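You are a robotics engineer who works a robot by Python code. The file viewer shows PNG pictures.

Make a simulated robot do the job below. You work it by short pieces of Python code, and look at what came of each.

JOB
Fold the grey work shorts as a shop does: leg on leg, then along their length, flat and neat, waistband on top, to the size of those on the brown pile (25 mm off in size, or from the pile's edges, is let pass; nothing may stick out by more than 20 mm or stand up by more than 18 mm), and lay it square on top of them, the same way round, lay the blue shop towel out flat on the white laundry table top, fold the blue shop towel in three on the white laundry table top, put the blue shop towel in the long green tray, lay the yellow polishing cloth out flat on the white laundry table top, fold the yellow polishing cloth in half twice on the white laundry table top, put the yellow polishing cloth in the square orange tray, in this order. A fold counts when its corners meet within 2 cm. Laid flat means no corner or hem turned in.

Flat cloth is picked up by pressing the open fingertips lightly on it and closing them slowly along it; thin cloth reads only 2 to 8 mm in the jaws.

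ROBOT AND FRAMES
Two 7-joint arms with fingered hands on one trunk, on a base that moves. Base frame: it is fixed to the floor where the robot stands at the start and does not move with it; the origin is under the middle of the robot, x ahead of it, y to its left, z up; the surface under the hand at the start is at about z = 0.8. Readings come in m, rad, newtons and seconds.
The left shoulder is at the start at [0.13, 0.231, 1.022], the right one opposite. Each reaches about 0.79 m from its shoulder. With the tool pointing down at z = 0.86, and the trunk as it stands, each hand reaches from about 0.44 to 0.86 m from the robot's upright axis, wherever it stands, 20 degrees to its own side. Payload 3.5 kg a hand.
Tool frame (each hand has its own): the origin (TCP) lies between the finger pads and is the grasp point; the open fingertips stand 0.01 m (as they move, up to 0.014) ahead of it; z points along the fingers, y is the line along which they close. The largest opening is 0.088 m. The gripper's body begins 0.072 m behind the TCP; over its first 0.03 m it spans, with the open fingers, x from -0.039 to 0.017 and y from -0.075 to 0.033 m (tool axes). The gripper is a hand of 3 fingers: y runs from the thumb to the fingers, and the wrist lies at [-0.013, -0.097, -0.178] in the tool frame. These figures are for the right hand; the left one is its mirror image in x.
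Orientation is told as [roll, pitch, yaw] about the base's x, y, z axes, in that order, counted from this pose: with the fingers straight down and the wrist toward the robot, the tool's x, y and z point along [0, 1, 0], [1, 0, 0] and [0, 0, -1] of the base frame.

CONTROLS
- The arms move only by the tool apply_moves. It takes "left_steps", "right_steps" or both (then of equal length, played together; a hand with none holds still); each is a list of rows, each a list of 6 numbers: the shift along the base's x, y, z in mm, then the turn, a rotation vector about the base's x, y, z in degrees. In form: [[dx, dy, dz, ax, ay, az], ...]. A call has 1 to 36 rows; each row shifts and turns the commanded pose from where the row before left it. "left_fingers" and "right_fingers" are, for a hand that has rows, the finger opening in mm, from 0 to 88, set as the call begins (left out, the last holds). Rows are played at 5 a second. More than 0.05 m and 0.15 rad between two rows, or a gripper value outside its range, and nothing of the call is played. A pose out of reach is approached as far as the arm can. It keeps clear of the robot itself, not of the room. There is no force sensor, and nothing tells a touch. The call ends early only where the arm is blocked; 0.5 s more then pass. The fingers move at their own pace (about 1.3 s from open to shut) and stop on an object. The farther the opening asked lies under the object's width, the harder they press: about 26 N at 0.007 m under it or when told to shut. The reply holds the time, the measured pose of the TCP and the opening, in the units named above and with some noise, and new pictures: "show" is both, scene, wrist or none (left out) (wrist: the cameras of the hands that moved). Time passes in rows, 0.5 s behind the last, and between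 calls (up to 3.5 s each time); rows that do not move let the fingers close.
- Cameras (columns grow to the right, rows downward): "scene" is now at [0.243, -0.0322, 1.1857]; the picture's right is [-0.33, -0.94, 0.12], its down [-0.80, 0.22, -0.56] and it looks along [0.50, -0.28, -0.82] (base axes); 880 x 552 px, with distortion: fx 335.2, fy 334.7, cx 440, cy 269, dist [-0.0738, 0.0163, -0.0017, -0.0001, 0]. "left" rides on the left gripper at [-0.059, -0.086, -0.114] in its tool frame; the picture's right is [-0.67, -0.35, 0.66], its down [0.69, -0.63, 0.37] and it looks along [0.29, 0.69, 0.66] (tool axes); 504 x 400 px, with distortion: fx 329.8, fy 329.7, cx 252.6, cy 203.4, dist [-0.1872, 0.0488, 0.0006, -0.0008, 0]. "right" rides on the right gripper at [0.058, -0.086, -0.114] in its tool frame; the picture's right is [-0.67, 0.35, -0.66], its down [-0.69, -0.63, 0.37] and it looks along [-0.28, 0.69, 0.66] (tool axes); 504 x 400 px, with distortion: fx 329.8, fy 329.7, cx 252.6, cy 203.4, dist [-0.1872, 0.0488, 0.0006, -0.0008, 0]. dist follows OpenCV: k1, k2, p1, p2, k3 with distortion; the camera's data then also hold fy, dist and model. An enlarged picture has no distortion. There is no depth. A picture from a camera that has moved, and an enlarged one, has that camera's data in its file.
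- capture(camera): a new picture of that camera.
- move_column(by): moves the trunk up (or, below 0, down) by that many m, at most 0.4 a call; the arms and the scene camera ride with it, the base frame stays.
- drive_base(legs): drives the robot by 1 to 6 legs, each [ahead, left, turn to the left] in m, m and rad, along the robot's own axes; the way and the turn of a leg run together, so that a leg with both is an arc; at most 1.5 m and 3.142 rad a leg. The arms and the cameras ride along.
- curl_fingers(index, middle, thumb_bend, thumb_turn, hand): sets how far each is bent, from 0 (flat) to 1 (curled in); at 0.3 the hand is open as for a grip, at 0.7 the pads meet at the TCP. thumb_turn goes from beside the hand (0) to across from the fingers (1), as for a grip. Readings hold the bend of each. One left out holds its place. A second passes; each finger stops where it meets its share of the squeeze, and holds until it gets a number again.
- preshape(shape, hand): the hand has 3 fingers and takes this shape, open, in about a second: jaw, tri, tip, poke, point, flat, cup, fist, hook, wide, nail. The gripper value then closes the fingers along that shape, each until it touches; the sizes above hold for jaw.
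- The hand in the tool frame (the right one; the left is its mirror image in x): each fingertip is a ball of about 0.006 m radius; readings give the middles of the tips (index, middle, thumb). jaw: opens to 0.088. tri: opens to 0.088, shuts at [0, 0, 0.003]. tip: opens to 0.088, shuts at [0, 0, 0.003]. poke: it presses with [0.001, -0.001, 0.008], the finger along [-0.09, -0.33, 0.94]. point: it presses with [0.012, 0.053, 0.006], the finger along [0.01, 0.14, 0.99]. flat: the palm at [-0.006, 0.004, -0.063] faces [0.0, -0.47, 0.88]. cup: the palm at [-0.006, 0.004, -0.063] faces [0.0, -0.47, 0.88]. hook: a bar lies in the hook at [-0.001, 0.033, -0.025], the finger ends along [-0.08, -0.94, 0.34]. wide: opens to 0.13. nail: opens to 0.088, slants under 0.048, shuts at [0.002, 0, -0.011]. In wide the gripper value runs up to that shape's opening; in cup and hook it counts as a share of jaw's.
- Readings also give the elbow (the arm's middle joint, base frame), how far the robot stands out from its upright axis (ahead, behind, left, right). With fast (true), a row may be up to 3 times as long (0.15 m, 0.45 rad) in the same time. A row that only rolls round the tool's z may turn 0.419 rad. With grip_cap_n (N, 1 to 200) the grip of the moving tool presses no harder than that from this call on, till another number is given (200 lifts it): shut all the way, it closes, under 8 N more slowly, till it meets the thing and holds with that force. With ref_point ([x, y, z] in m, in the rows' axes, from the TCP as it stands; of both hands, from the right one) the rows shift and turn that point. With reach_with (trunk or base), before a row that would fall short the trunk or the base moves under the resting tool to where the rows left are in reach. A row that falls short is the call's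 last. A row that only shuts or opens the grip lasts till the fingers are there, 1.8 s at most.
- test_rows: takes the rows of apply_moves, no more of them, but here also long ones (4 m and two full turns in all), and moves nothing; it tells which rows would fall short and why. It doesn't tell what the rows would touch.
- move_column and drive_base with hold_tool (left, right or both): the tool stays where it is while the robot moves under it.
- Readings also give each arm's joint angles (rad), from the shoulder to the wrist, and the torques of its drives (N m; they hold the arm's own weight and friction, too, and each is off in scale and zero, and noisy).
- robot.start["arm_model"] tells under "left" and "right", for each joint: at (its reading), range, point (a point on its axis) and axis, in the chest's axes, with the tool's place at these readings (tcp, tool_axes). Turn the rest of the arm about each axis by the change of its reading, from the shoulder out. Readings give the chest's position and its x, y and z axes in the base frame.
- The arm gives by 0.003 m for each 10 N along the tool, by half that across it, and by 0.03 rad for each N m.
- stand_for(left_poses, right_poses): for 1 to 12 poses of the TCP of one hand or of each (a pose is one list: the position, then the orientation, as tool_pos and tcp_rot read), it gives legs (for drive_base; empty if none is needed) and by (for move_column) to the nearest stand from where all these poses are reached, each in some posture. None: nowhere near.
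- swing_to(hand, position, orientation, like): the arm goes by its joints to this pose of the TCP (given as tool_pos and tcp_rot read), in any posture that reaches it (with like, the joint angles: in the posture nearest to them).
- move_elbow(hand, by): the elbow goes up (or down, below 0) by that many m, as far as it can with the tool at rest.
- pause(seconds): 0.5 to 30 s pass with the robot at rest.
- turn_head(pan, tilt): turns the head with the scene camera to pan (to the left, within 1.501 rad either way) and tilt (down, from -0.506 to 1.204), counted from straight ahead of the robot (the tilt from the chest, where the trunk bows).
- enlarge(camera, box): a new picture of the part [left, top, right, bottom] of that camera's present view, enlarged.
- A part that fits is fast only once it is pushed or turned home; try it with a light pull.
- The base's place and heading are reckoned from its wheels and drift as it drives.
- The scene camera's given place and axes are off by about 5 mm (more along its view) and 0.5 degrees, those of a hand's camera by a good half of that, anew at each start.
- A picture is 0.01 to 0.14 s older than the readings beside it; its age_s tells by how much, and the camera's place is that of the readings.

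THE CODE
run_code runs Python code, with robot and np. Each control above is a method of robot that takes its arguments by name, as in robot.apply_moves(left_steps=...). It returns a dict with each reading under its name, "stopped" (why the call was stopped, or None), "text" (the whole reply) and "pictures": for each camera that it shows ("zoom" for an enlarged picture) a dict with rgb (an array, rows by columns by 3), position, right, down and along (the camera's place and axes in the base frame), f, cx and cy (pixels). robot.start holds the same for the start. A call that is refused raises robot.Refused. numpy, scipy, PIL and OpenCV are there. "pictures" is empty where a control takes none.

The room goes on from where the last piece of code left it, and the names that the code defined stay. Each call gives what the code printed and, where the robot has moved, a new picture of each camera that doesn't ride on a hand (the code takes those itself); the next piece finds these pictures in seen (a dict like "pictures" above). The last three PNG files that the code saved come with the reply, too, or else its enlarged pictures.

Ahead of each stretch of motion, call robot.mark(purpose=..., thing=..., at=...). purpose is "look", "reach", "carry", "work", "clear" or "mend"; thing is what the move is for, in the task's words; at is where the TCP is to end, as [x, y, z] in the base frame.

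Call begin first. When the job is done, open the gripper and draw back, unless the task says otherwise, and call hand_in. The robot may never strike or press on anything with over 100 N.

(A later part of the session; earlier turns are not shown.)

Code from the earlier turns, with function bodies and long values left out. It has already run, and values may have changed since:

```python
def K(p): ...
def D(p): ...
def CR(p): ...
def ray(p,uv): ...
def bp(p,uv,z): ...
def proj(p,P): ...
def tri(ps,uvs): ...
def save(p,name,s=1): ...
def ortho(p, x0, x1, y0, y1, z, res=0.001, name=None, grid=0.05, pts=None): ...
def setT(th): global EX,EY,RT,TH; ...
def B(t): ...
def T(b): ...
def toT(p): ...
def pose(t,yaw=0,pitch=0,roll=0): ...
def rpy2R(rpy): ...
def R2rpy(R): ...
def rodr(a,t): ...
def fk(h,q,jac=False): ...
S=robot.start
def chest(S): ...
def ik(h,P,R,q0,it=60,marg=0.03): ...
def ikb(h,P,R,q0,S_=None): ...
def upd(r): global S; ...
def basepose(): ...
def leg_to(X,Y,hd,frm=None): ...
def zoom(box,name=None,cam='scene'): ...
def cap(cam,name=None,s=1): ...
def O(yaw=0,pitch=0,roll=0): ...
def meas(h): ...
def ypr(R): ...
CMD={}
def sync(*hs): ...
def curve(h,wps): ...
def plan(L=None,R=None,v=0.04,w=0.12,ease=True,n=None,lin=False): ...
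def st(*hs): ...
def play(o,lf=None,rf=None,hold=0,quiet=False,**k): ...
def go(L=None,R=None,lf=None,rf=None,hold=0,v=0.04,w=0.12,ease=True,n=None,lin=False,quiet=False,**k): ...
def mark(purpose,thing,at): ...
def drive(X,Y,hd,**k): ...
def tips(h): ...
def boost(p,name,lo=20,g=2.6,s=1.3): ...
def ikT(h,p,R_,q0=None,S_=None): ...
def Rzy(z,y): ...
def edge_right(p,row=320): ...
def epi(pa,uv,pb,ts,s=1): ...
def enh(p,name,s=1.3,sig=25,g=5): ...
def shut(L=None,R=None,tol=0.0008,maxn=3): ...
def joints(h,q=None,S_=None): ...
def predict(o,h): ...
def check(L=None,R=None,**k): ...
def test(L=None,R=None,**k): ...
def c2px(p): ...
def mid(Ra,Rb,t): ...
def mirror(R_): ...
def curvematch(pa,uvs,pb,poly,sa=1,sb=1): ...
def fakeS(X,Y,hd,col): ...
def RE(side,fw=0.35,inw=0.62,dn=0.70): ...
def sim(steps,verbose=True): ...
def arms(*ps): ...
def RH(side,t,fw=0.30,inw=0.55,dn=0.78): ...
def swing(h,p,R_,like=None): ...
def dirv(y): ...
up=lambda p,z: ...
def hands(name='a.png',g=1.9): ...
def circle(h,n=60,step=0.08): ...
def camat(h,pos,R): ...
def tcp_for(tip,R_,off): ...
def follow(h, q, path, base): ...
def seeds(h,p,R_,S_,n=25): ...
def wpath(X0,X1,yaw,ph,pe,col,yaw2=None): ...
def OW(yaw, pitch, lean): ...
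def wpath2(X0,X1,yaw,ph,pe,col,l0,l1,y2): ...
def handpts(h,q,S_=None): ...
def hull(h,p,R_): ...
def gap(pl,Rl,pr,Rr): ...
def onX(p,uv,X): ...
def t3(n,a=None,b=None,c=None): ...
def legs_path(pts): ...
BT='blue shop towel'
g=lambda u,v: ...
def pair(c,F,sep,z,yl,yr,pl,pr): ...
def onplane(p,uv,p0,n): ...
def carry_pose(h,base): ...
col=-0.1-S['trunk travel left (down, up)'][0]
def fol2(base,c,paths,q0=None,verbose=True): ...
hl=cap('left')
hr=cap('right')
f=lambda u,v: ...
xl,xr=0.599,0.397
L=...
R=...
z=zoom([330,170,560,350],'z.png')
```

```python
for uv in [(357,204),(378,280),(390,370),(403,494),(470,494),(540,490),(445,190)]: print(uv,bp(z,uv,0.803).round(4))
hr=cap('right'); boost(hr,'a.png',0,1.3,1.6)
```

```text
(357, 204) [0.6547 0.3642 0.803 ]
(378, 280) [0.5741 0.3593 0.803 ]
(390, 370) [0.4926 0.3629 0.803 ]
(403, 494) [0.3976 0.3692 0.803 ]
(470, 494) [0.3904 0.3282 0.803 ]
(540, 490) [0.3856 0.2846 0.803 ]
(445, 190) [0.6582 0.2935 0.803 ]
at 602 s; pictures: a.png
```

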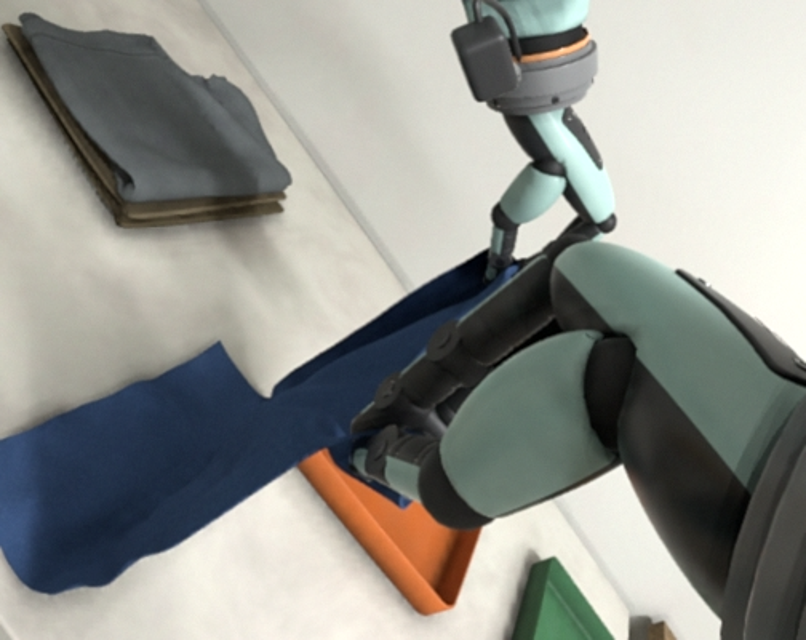

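```python
xl,xr=0.582,0.380
L=[(np.array([xl,0.235,1.095]),O(-57,-23,0)),(np.array([xl,0.195,1.06]),O(-58,-22,0))]
R=[(np.array([xr,0.235,1.095]),O(18,-15,0)),(np.array([xr,0.195,1.06]),O(17,-14,0))]
if check(L,R,v=0.02):
    go(L=L,R=R,v=0.02)
p=cap('scene'); z=zoom([380,170,610,350],'z.png'); boost(z,'z.png',0,1.3,1.0)
def bluemask(im):
    im=im.astype(int); return (im[...,2]>im[...,0]+12)&(im[...,2]>im[...,1]+8)
ortho(p,0.3,0.75,-0.15,0.55,0.803,0.0007,'o.png')
print(robot.test_rows.__doc__)
```

```text
left model ok True min elbow [0.346 0.562 1.126] min wrist z 1.16 q_end [ 1.51  0.23 -0.77  0.94  1.31 -0.94  0.29]
right model ok True min elbow [ 0.079 -0.049  1.334] min wrist z 1.175 q_end [ 2.31  1.42 -2.19  2.35  0.98 -0.66  1.58]
5 rows: every row is in reach
left at [0.5832 0.1942 1.0614] ypr [-57.9 -22.1   0.2] err [ 1.2 -0.8  1.4] w 0.0 q [ 1.5   0.24 -0.77  0.96  1.29 -0.96  0.32]
right at [0.3793 0.1926 1.0602] ypr [ 17.3 -13.9  -0.1] err [-0.7 -2.4  0.2] w 0.0001 q [ 2.31  1.44 -2.18  2.36  1.   -0.67  1.55]
None
at 604 s; pictures: scene, z.png, o.png
```

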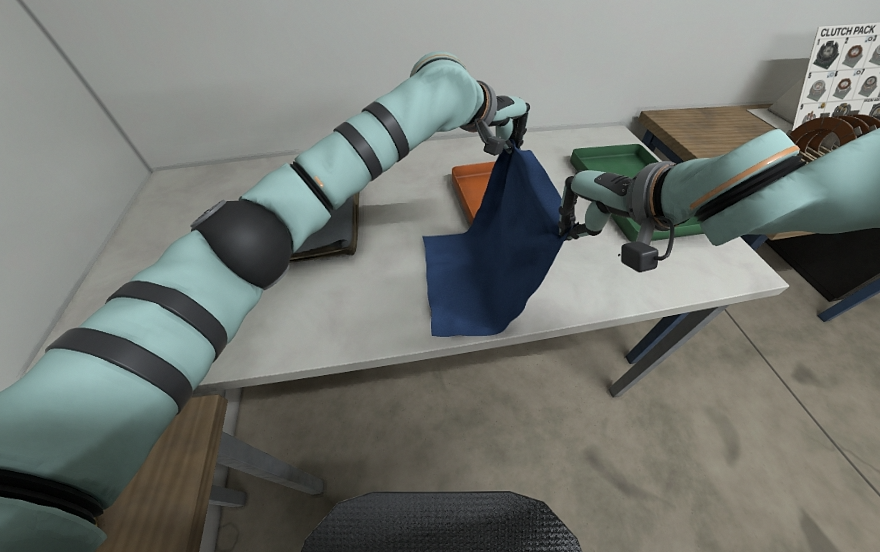

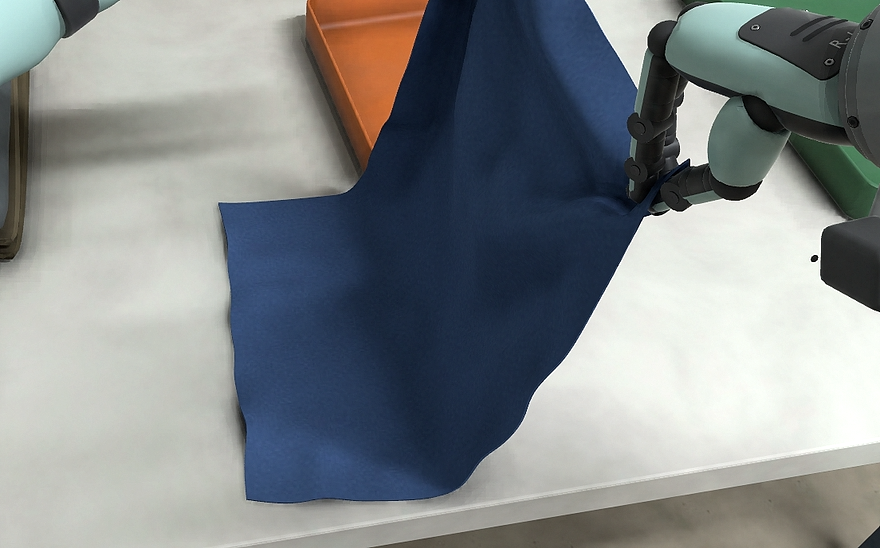

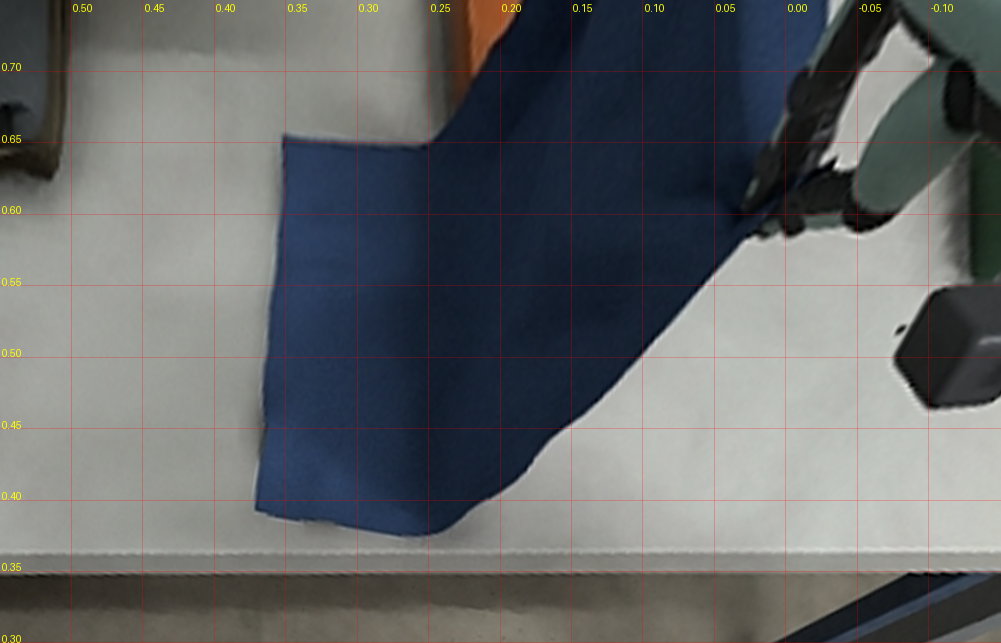

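```python
b2=(-0.015,0.16,-12)
q=fol2(b2,col,{'left':[CMD['left'],(CMD['left'][0]+[0,-0.001,0],CMD['left'][1]),(np.array([0.588,-0.06,0.813]),O(-65,-15,0))],
 'right':[CMD['right'],(CMD['right'][0]+[0,-0.001,0],CMD['right'][1]),(np.array([0.386,-0.06,0.813]),O(12,-5,0))]})
keep=dict(CMD)
r=drive(*b2,hold_tool='both'); print(r.get('stopped')); st()
p=cap('scene'); ortho(p,0.3,0.75,-0.15,0.55,0.803,0.0007,'o.png')
```

```text
left margin 0.51 elbow z 1.010
     [ 1.    1.04 -0.52  1.79  1.66 -1.07  0.28] elbow [0.34 0.55 1.09] wrist [0.51 0.33 1.19]
     [ 1.19  0.11 -0.83  0.7   1.37 -0.66 -0.28] elbow [0.35 0.28 1.02] wrist [0.54 0.07 0.96]
right margin 0.21 elbow z 1.204
     [ 2.41  0.49 -1.78  2.14  1.3  -1.17  2.34] elbow [ 0.24 -0.09  1.38] wrist [0.25 0.14 1.21]
     [ 1.73  0.9  -2.24  2.14  0.33 -0.96  2.35] elbow [ 0.24 -0.27  1.2 ] wrist [ 0.28 -0.1   0.98]
base [ -0.015   0.151 -12.282]
None
left at [0.5866 0.188  1.0613] ypr [-58.3 -21.9   0. ] err [0. 0. 0.] w 0.0 q [ 0.99  1.03 -0.51  1.78  1.67 -1.08  0.26]
right at [0.3831 0.1876 1.0612] ypr [ 16.8 -13.9   0.1] err [0. 0. 0.] w 0.0001 q [ 2.43  0.48 -1.8   2.13  1.29 -1.14  2.35]
at 611 s; pictures: scene, o.png
```

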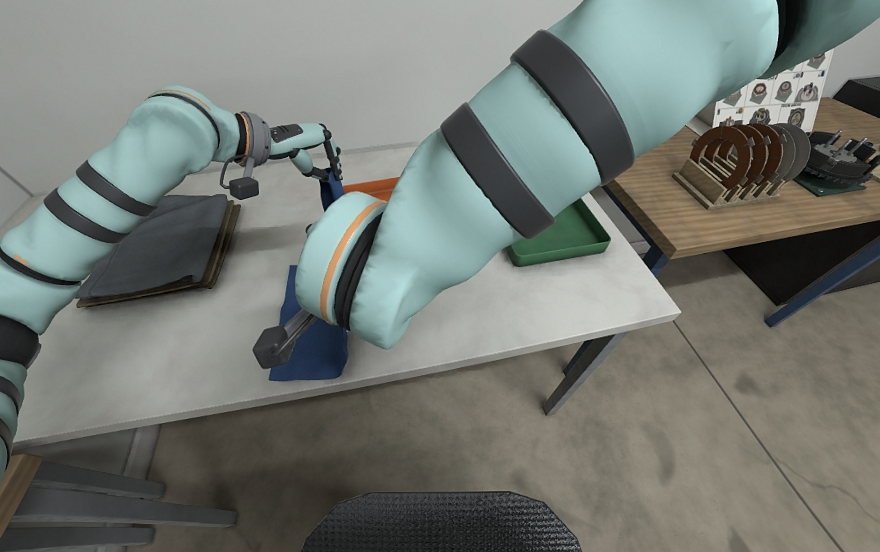

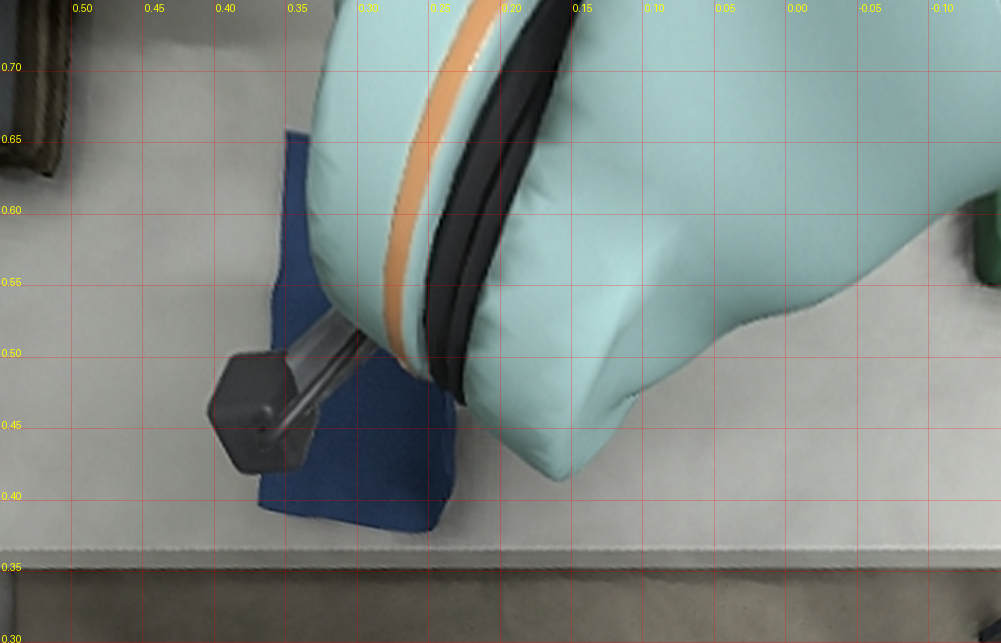

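```python
xl,xr=0.589,0.387
L=[(np.array([xl-0.002,0.10,1.01]),O(-60,-21,0)),(np.array([xl,0.0,0.895]),O(-63,-18,0)),(np.array([xl,-0.04,0.84]),O(-66,-16,0))]
R=[(np.array([xr-0.002,0.10,1.01]),O(16,-12,0)),(np.array([xr,0.0,0.895]),O(15,-8,0)),(np.array([xr,-0.04,0.84]),O(14,-5,0))]
if check(L,R,v=0.025):
    go(L=L,R=R,v=0.025)
p=cap('scene'); ortho(p,0.3,0.75,-0.15,0.55,0.803,0.0007,'o.png'); a,b=hands(g=1.5)
```

```text
left model ok True min elbow [0.358 0.322 1.014] min wrist z 0.951 q_end [ 1.13  0.24 -0.82  0.92  1.36 -0.74 -0.18]
right model ok True min elbow [ 0.245 -0.268  1.222] min wrist z 0.968 q_end [ 1.77  0.86 -2.2   2.17  0.44 -0.98  2.3 ]
14 rows: every row is in reach
left at [ 0.5883 -0.04    0.84  ] ypr [-66.  -16.    0.2] err [-0.7 -0.   0. ] w 0.0 q [ 1.12  0.26 -0.84  0.98  1.32 -0.75 -0.11]
right at [ 0.3876 -0.0421  0.8388] ypr [13.9 -5.   0.2] err [ 0.6 -2.1 -1.2] w 0.0001 q [ 1.78  0.88 -2.19  2.2   0.45 -1.    2.3 ]
at 614 s; pictures: scene, o.png, a.png
```

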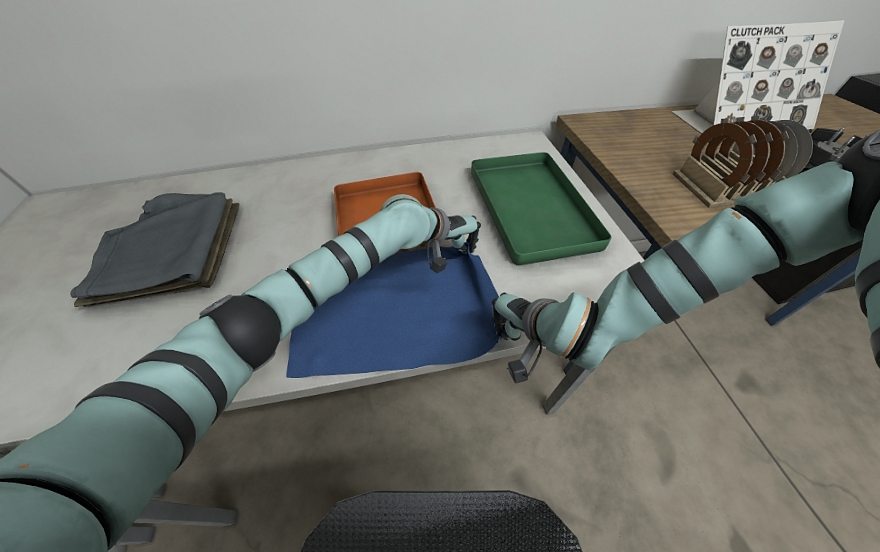

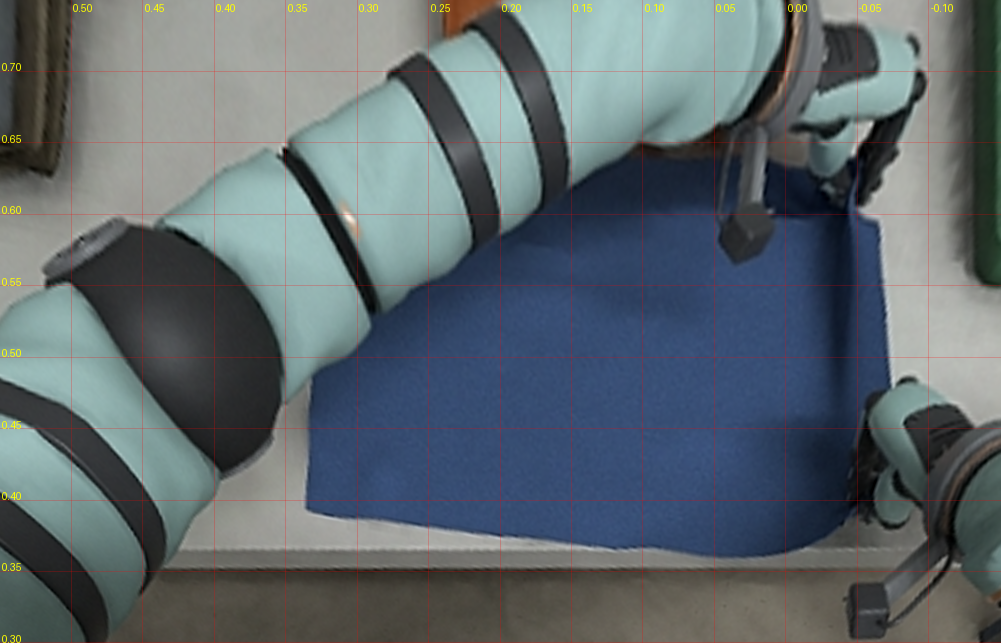

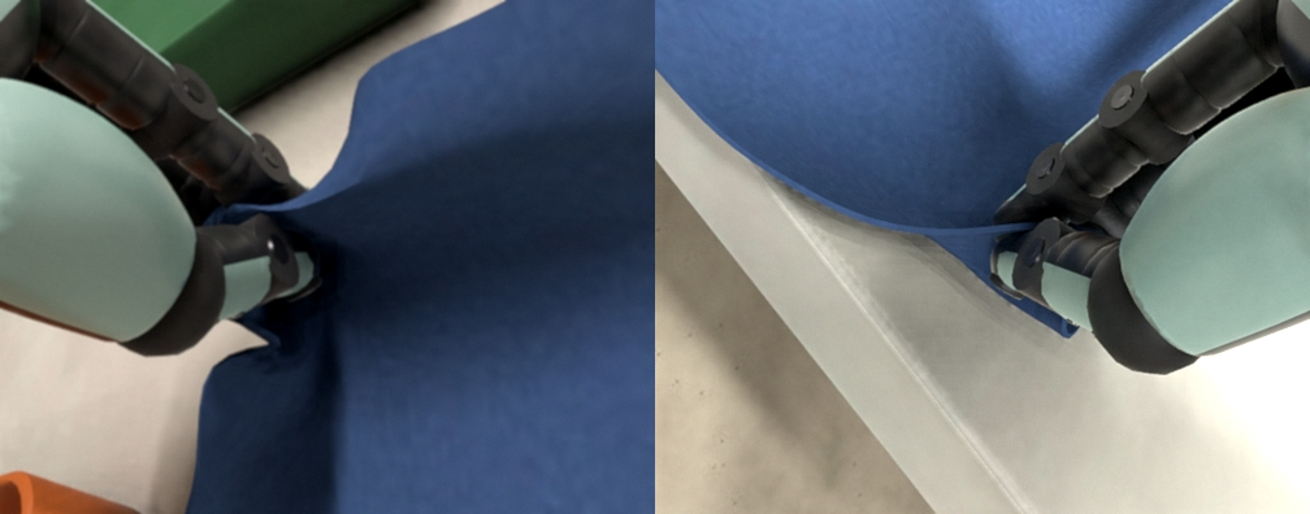

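```python
L=[(np.array([0.600,-0.056,0.833]),O(-68,-13,0)),(np.array([0.603,-0.064,0.82]),O(-70,-12,0))]
R=[(np.array([0.399,-0.056,0.833]),O(15,-4,0)),(np.array([0.402,-0.064,0.82]),O(16,-3,0))]
if check(L,R,v=0.012):
    go(L=L,R=R,v=0.012)
p=cap('scene'); ortho(p,0.3,0.75,-0.15,0.55,0.803,0.0007,'o.png')
hl=cap('left'); hr=cap('right'); boost({'rgb':np.hstack([hl['rgb'],hr['rgb']])},'a.png',0,1.4,1.5)
```

```text
left model ok True min elbow [0.358 0.313 1.012] min wrist z 0.938 q_end [ 1.33 -0.   -0.68  0.31  1.65 -0.78 -0.69]
right model ok True min elbow [ 0.242 -0.276  1.215] min wrist z 0.95 q_end [ 1.76  0.89 -2.23  2.07  0.37 -0.8   2.2 ]
5 rows: every row is in reach
left at [ 0.6042 -0.0671  0.8193] ypr [-70.3 -11.7  -0.1] err [ 1.2 -3.1 -0.7] w 0.0 q [ 1.34 -0.02 -0.66  0.26  1.66 -0.78 -0.74]
right at [ 0.404  -0.0648  0.8201] ypr [15.8 -3.2  0.1] err [ 2.  -0.8  0.1] w 0.0001 q [ 1.74  0.9  -2.22  2.08  0.37 -0.82  2.2 ]
at 616 s; pictures: scene, o.png, a.png
```

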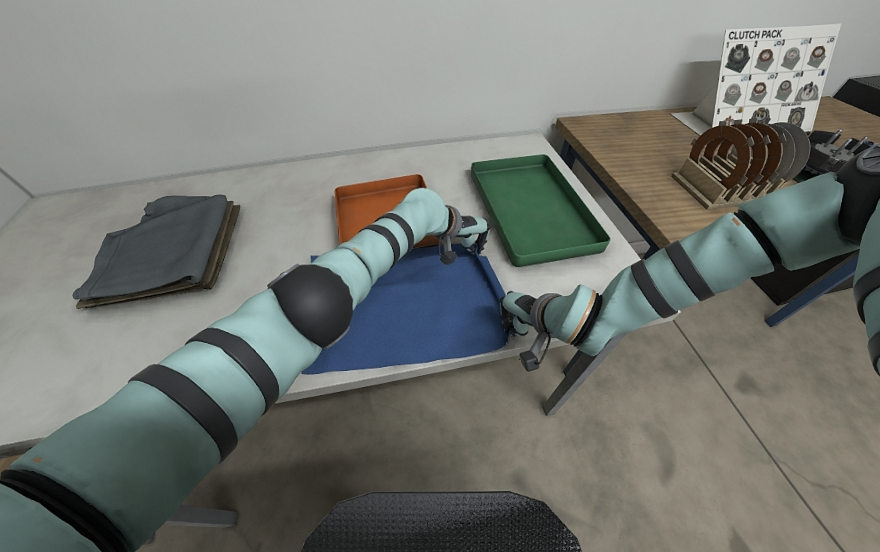

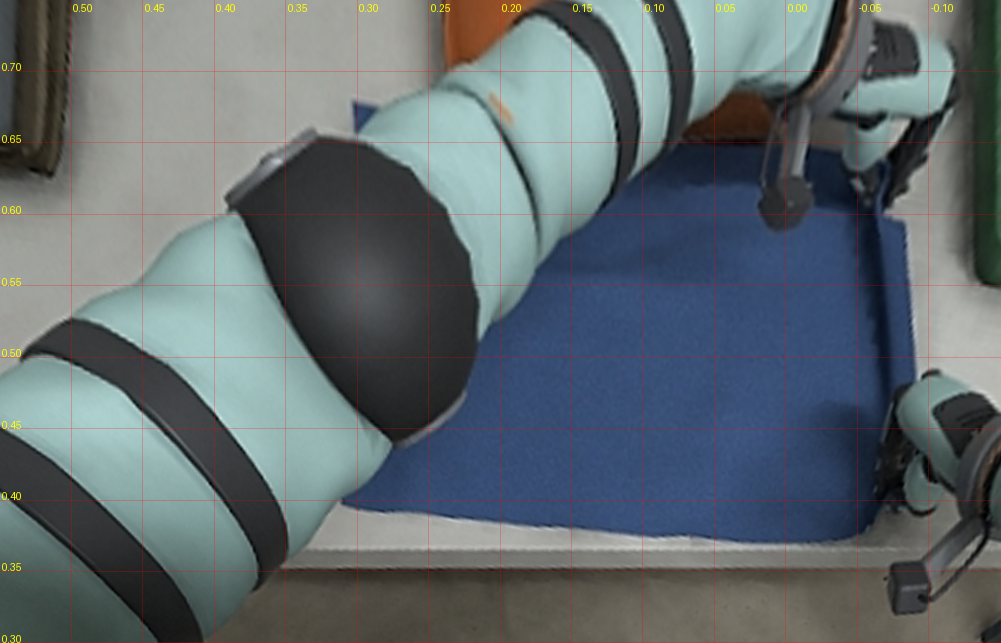

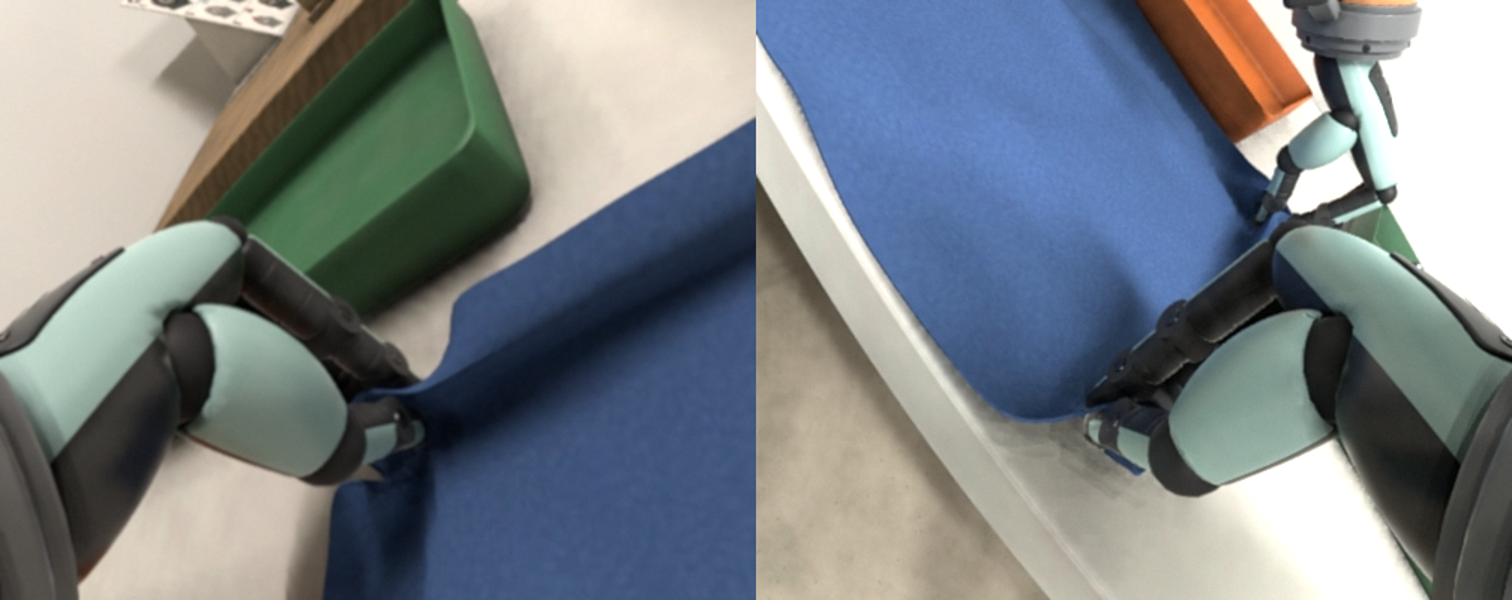

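```python
mark('clear',BT,[0.58,-0.04,0.89])
go(L=[(np.array([0.602,-0.066,0.822]),O(-70,-14,0))],R=[(np.array([0.392,-0.068,0.822]),O(16,-3,0))],lf=36,rf=36,n=3,hold=1)
a,b=hands(g=1.5)
L=[(np.array([0.601,-0.067,0.85]),O(-70,-14,0)),(np.array([0.58,-0.04,0.89]),O(-68,-14,0))]
R=[(np.array([0.388,-0.069,0.85]),O(16,-3,0)),(np.array([0.39,-0.075,0.89]),O(25,-5,0))]
go(L=L,R=R,v=0.02)
p=cap('scene'); ortho(p,0.3,0.75,-0.15,0.55,0.803,0.0007,'o.png')
hl=cap('left'); hr=cap('right'); boost({'rgb':np.hstack([hl['rgb'],hr['rgb']])},'b.png',0,1.4,1.5)
```

```text
left at [ 0.603  -0.0664  0.8212] ypr [-70.3 -13.9   0. ] err [ 1.  -0.4 -0.8] w 0.0348 q [ 1.26  0.05 -0.72  0.48  1.6  -0.76 -0.61]
right at [ 0.3913 -0.0699  0.8215] ypr [15.9 -3.1  0.1] err [-0.7 -1.9 -0.5] w 0.0362 q [ 1.75  0.92 -2.24  2.12  0.35 -0.84  2.22]
left at [ 0.58   -0.0401  0.8901] ypr [-68.1 -13.9  -0.2] err [-0.  -0.1  0.1] w 0.0348 q [ 1.18  0.32 -0.84  1.1   1.37 -0.9   0.01]
right at [ 0.3903 -0.0761  0.8896] ypr [24.7 -5.   0.2] err [ 0.3 -1.1 -0.4] w 0.0362 q [ 1.91  1.09 -2.25  2.22  0.36 -0.61  1.96]
at 620 s; pictures: scene, a.png, o.png, b.png
```

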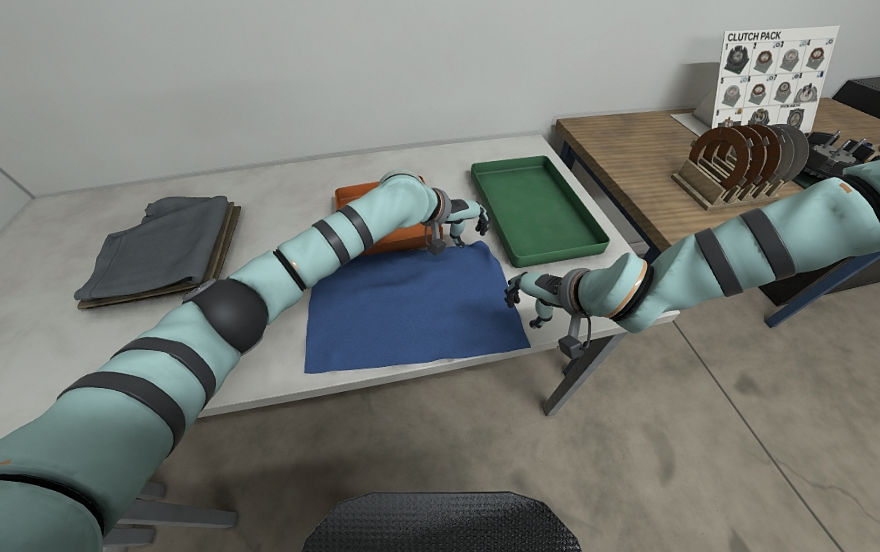

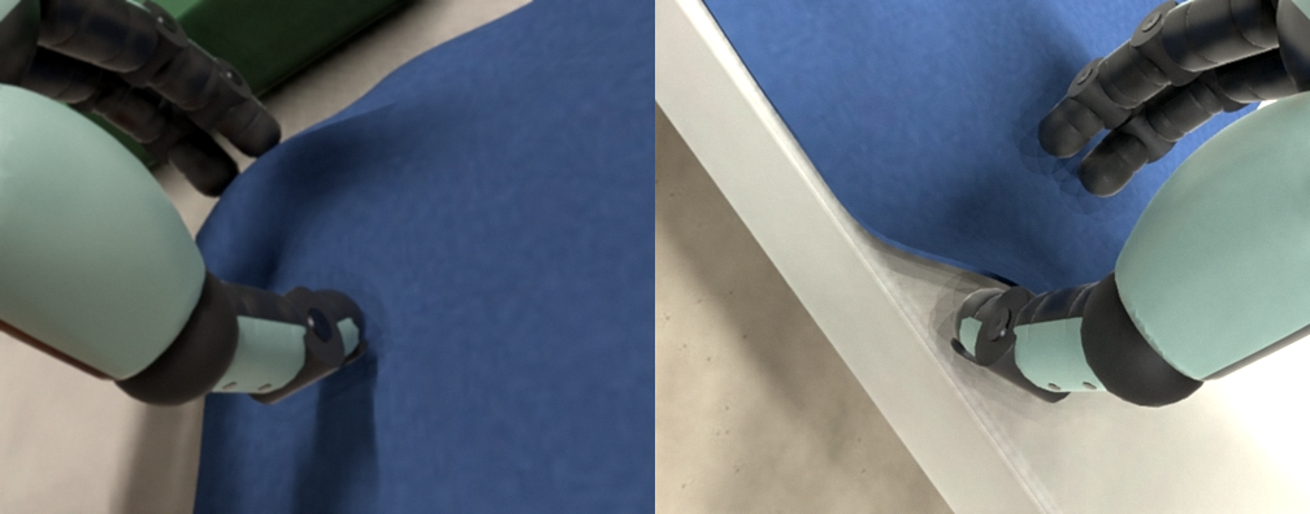

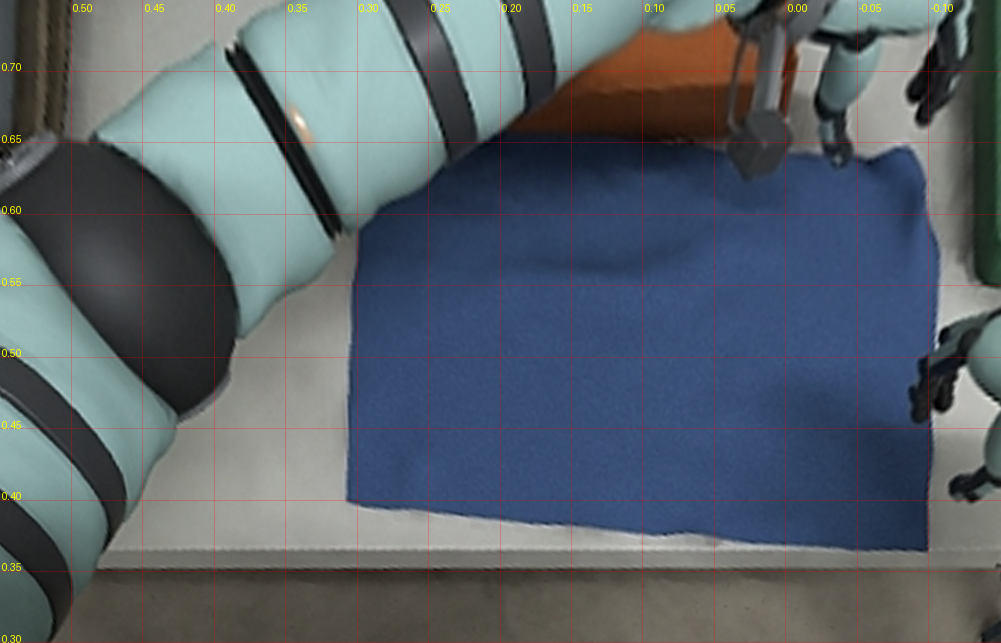

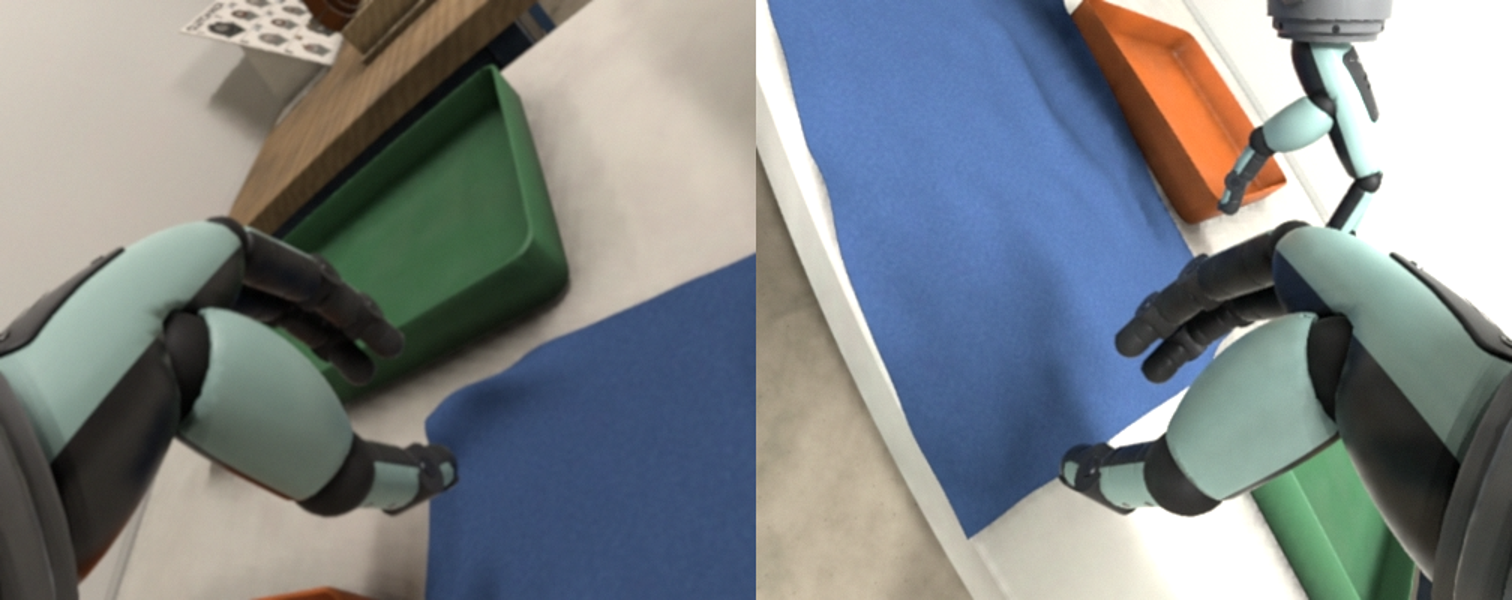

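```python
z=zoom([445,222,515,272],'z.png'); boost(z,'z.png',0,1.5,1.0)
zl=zoom([250,210,380,330],None,'left'); zr=zoom([150,0,330,180],None,'right'); boost({'rgb':np.hstack([zl['rgb'],zr['rgb']])},'a.png',0,1.6,1.5)
z2=zoom([300,225,450,300],'y.png'); boost(z2,'y.png',0,1.5,1.0)
```

```text
at 620 s; pictures: z.png, a.png, y.png
```

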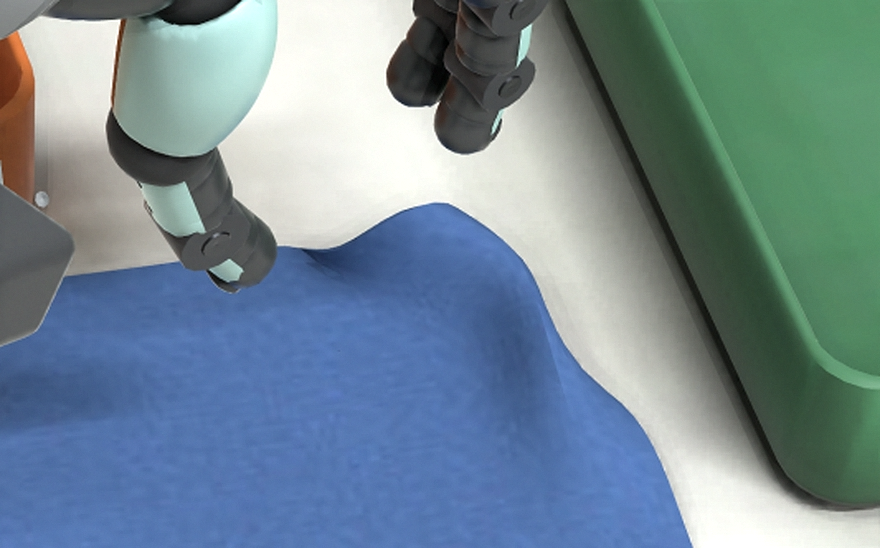

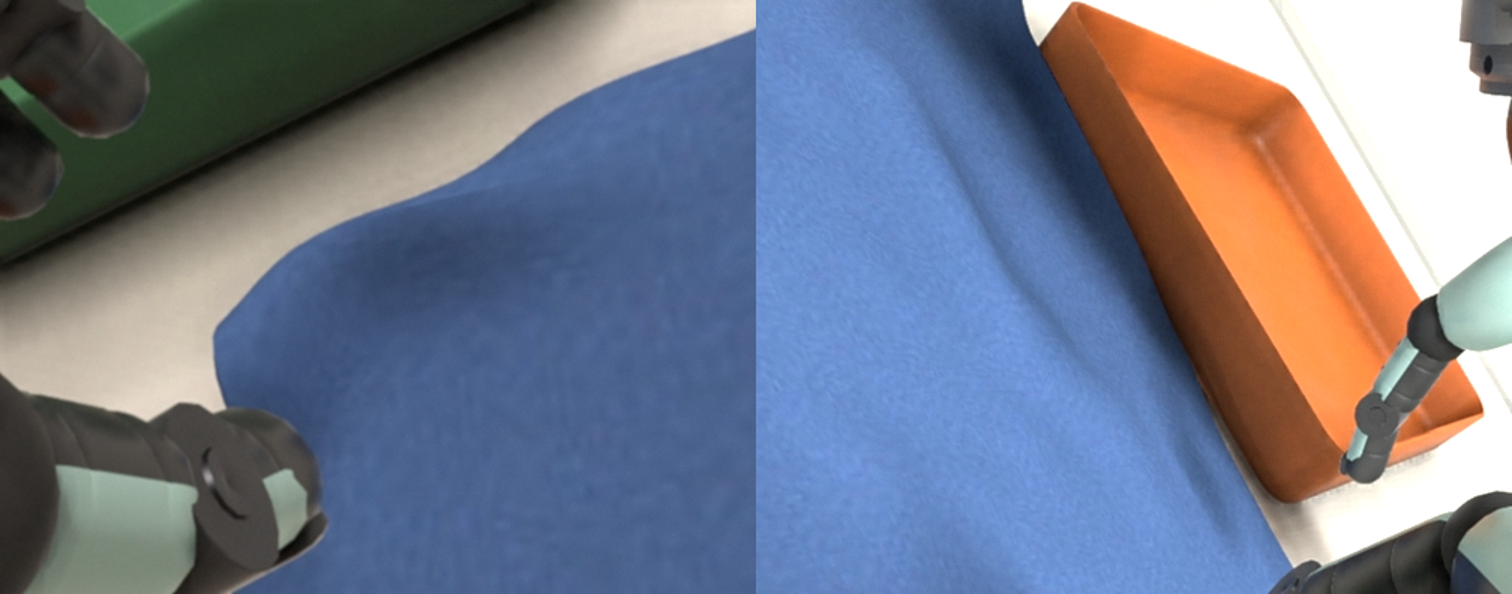

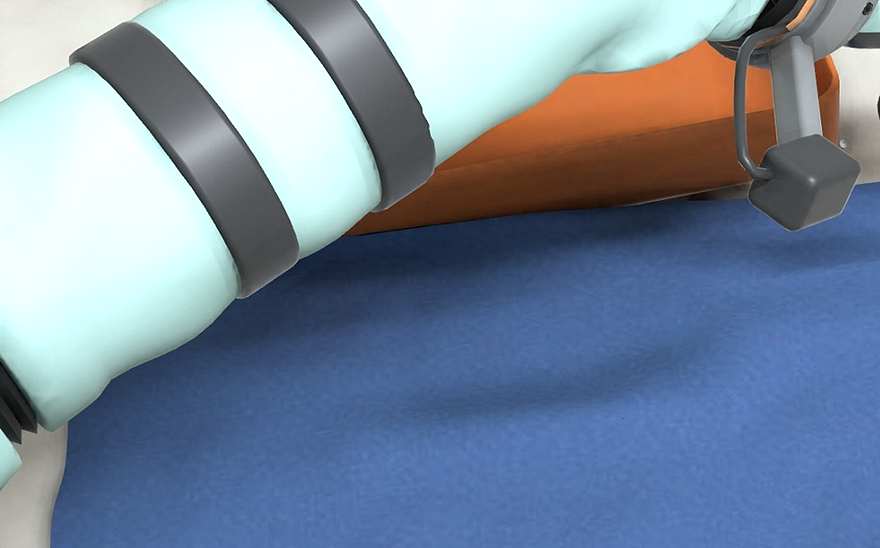

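```python
Rd=O(-55,-2,0); p0=np.array([0.545,0.245,0.8095]); p1=p0+[-0.024,0.06,0]
L=[(np.array([0.555,0.16,0.88]),O(-60,-8,0)),(up(p0,0.835),Rd),(p0,Rd)]
print(check(L+[(p1,O(-51,-2,0))],None,v=0.03))
mark('work',BT,p1)
go(L=L,lf=50,v=[0.04,0.03,0.01]); print(tips('left'))
z=zoom([280,215,540,385],'z.png'); boost(z,'z.png',0,1.3,1.0)
```

```text
left model ok True min elbow [0.295 0.55  1.021] min wrist z 0.941 q_end [ 0.56  1.1  -0.7   1.78  1.37 -0.87  0.19]
14 rows: every row is in reach
True
left at [0.5451 0.2465 0.8115] ypr [-55.1  -1.7   0. ] err [0.1 1.5 2. ] w 0.0484 q [ 0.71  0.96 -0.77  1.68  1.38 -0.96  0.19]
[[0.5591 0.2182 0.8085]
 [0.571  0.2267 0.8091]
 [0.5277 0.2724 0.8077]]
at 623 s; pictures: scene, z.png
```

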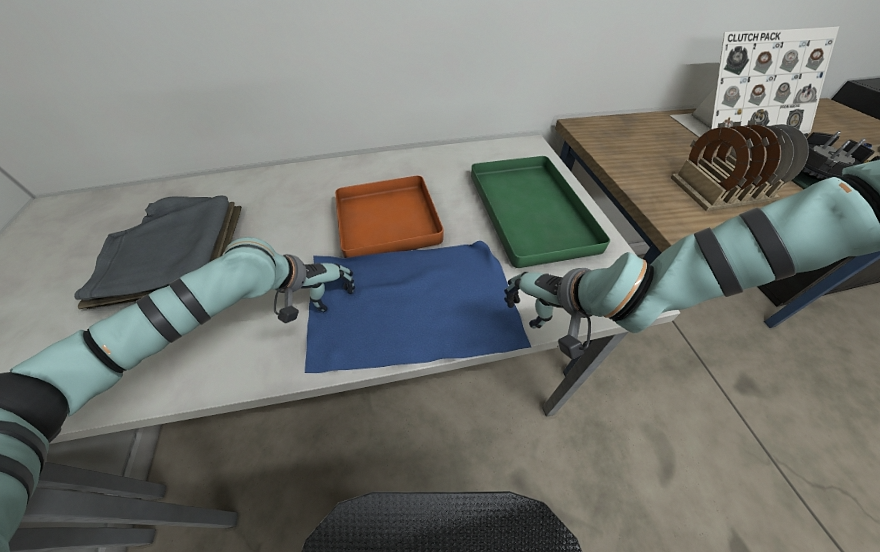

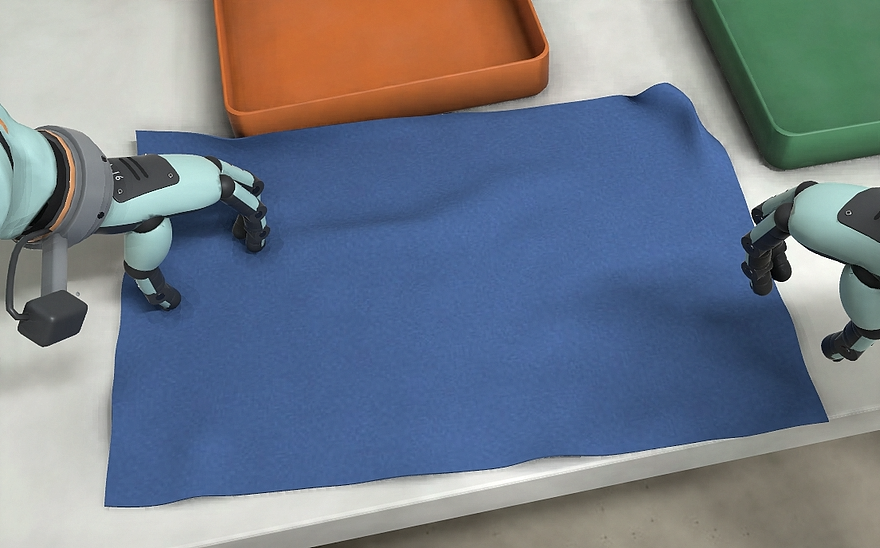

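```python
go(L=[(p0+[-0.018,0.025,0],O(-52,-2,0)),(p1,O(-51,-2,0))],v=0.012)
z=zoom([260,215,540,395],'z.png'); boost(z,'z.png',0,1.3,1.0); ortho(z,0.33,0.72,-0.13,0.42,0.803,0.0006,'o.png')
```

```text
left at [0.5204 0.3042 0.8121] ypr [-51.1  -1.8  -0.2] err [-0.6 -0.8  2.6] w 0.0505 q [ 0.56  1.12 -0.71  1.8   1.38 -0.87  0.21]
at 624 s; pictures: scene, z.png, o.png
```

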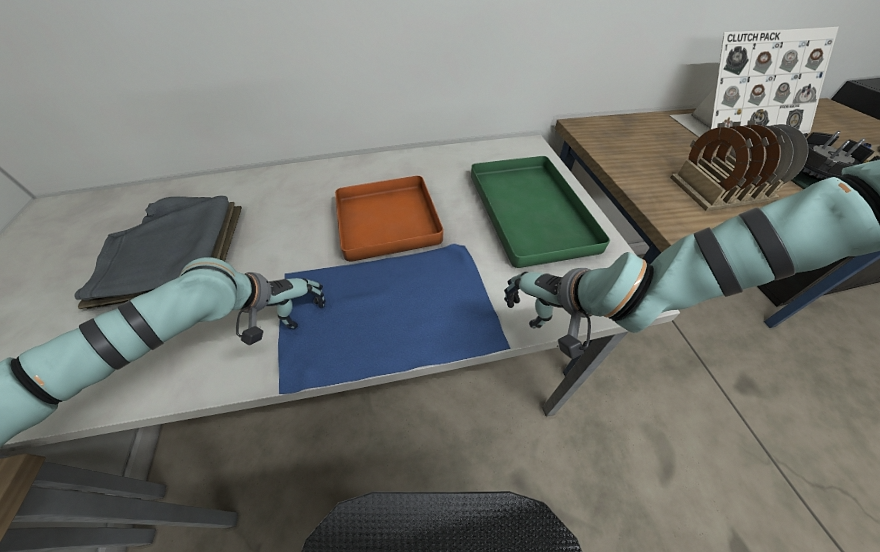

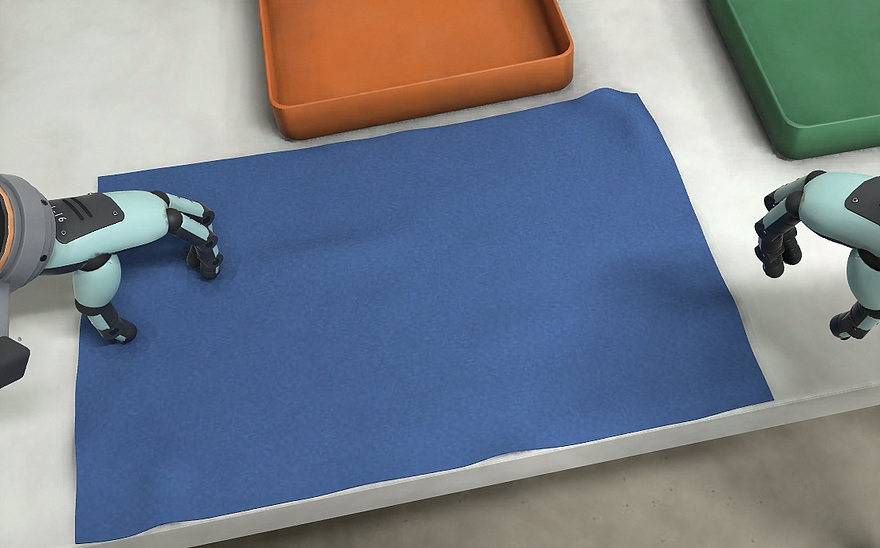

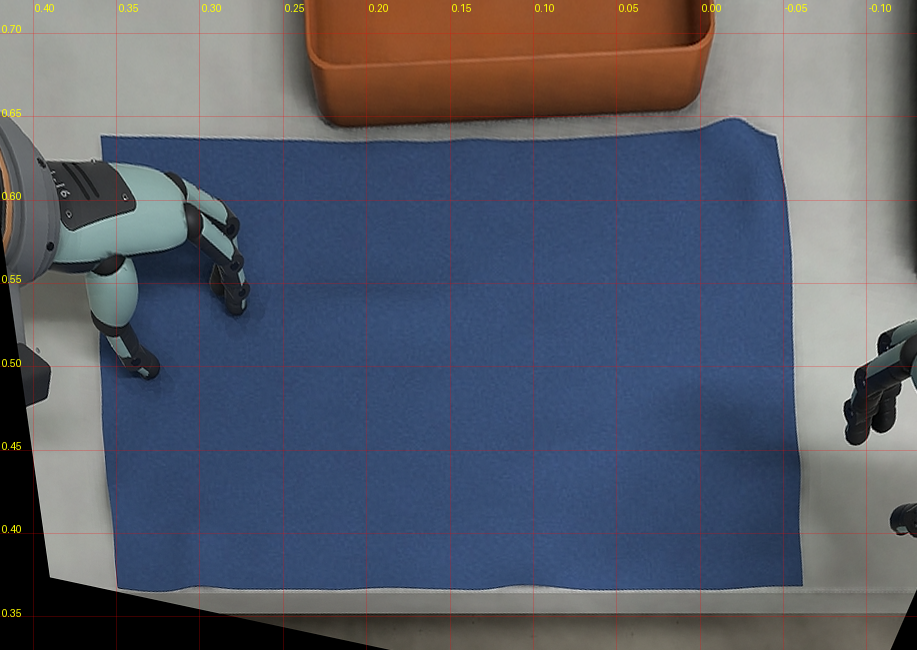

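```python
TW=z
for uv in [(98,177),(75,543),(773,401),(638,94)]: print(uv,bp(z,uv,0.803).round(4))
col=-0.1-S['trunk travel left (down, up)'][0]; print(col)
b=basepose()
for c in [0.04,0.08]:
  print('col',c)
  P_=lambda x,y,z_: np.array([x,y,z_])
  q=fol2(b,c,{'left':[(P_(0.52,0.3,0.9),O(-51,-2,0)),(P_(0.61,-0.025,0.81),O(-72,1,0)),(P_(0.61,0.168,0.835),O(-72,-22,0)),(P_(0.61,0.335,0.81),O(-72,-3,0)),(P_(0.61,0.125,0.845),O(-72,15,0))],
   'right':[CMD['right'],(P_(0.397,-0.037,0.81),O(72,-3,0)),(P_(0.397,0.168,0.835),O(72,15,0)),(P_(0.397,0.33,0.81),O(72,1,0)),(P_(0.397,0.125,0.845),O(72,-22,0))]})
```

```text
(98, 177) [0.6382 0.3595 0.803 ]
(75, 543) [0.3677 0.3495 0.803 ]
(773, 401) [ 0.368  -0.0606  0.803 ]
(638, 94) [ 0.6368 -0.0459  0.803 ]
0.13799999999999998
col 0.04
left margin 0.42 elbow z 0.913
     [ 1.47  0.39 -0.85  1.07  1.58 -1.29  0.14] elbow [0.43 0.3  0.96] wrist [0.59 0.07 0.99]
     [ 0.92  0.92 -0.48  1.65  1.84 -1.01 -0.28] elbow [0.37 0.51 0.91] wrist [0.57 0.32 0.96]
     [ 0.84  1.21 -0.46  1.55  2.11 -1.32 -0.38] elbow [0.34 0.58 0.97] wrist [0.59 0.44 0.98]
     [ 1.47  0.76 -0.92  1.35  1.89 -1.62  0.27] elbow [0.44 0.41 1.  ] wrist [0.61 0.17 1.04]
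right margin 0.07 elbow z 1.116
     [ 2.3   1.02 -2.42  2.1   0.19  0.2   1.27] elbow [ 0.25 -0.28  1.2 ] wrist [ 0.38 -0.14  0.98]
     [ 2.76  0.1  -2.41  1.78  0.52  0.35  1.76] elbow [0.26 0.01 1.26] wrist [0.39 0.12 1.03]
     [ 2.62 -0.14 -2.2   1.43  0.65  0.17  1.85] elbow [0.27 0.07 1.19] wrist [0.38 0.24 0.99]
     [ 1.93  0.89 -1.84  2.14  0.2  -0.17  1.48] elbow [ 0.29 -0.27  1.12] wrist [ 0.36 -0.03  0.97]
col 0.08
left margin 0.50 elbow z 0.941
     [ 1.4   0.28 -0.86  0.85  1.56 -1.18 -0.06] elbow [0.4  0.28 1.  ] wrist [0.59 0.07 0.99]
     [ 0.86  0.83 -0.53  1.5   1.85 -0.97 -0.44] elbow [0.35 0.5  0.94] wrist [0.57 0.32 0.96]
     [ 0.82  1.1  -0.53  1.41  2.06 -1.27 -0.49] elbow [0.33 0.56 0.99] wrist [0.59 0.44 0.98]
     [ 1.38  0.67 -0.94  1.21  1.82 -1.53  0.14] elbow [0.42 0.39 1.03] wrist [0.61 0.17 1.04]
right margin 0.18 elbow z 1.123
     [ 2.04  0.97 -2.31  1.98  0.01  0.19  1.37] elbow [ 0.25 -0.28  1.2 ] wrist [ 0.38 -0.14  0.98]
     [ 2.54  0.07 -2.39  1.69  0.37  0.28  1.86] elbow [0.27 0.01 1.27] wrist [0.39 0.12 1.03]
     [ 2.4  -0.2  -2.22  1.32  0.47  0.14  1.95] elbow [0.27 0.07 1.19] wrist [0.38 0.24 0.99]
     [ 1.75  0.81 -1.84  2.02 -0.02 -0.12  1.56] elbow [ 0.29 -0.26  1.12] wrist [ 0.36 -0.03  0.97]
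at 624 s; pictures: none, as the robot has not moved
```

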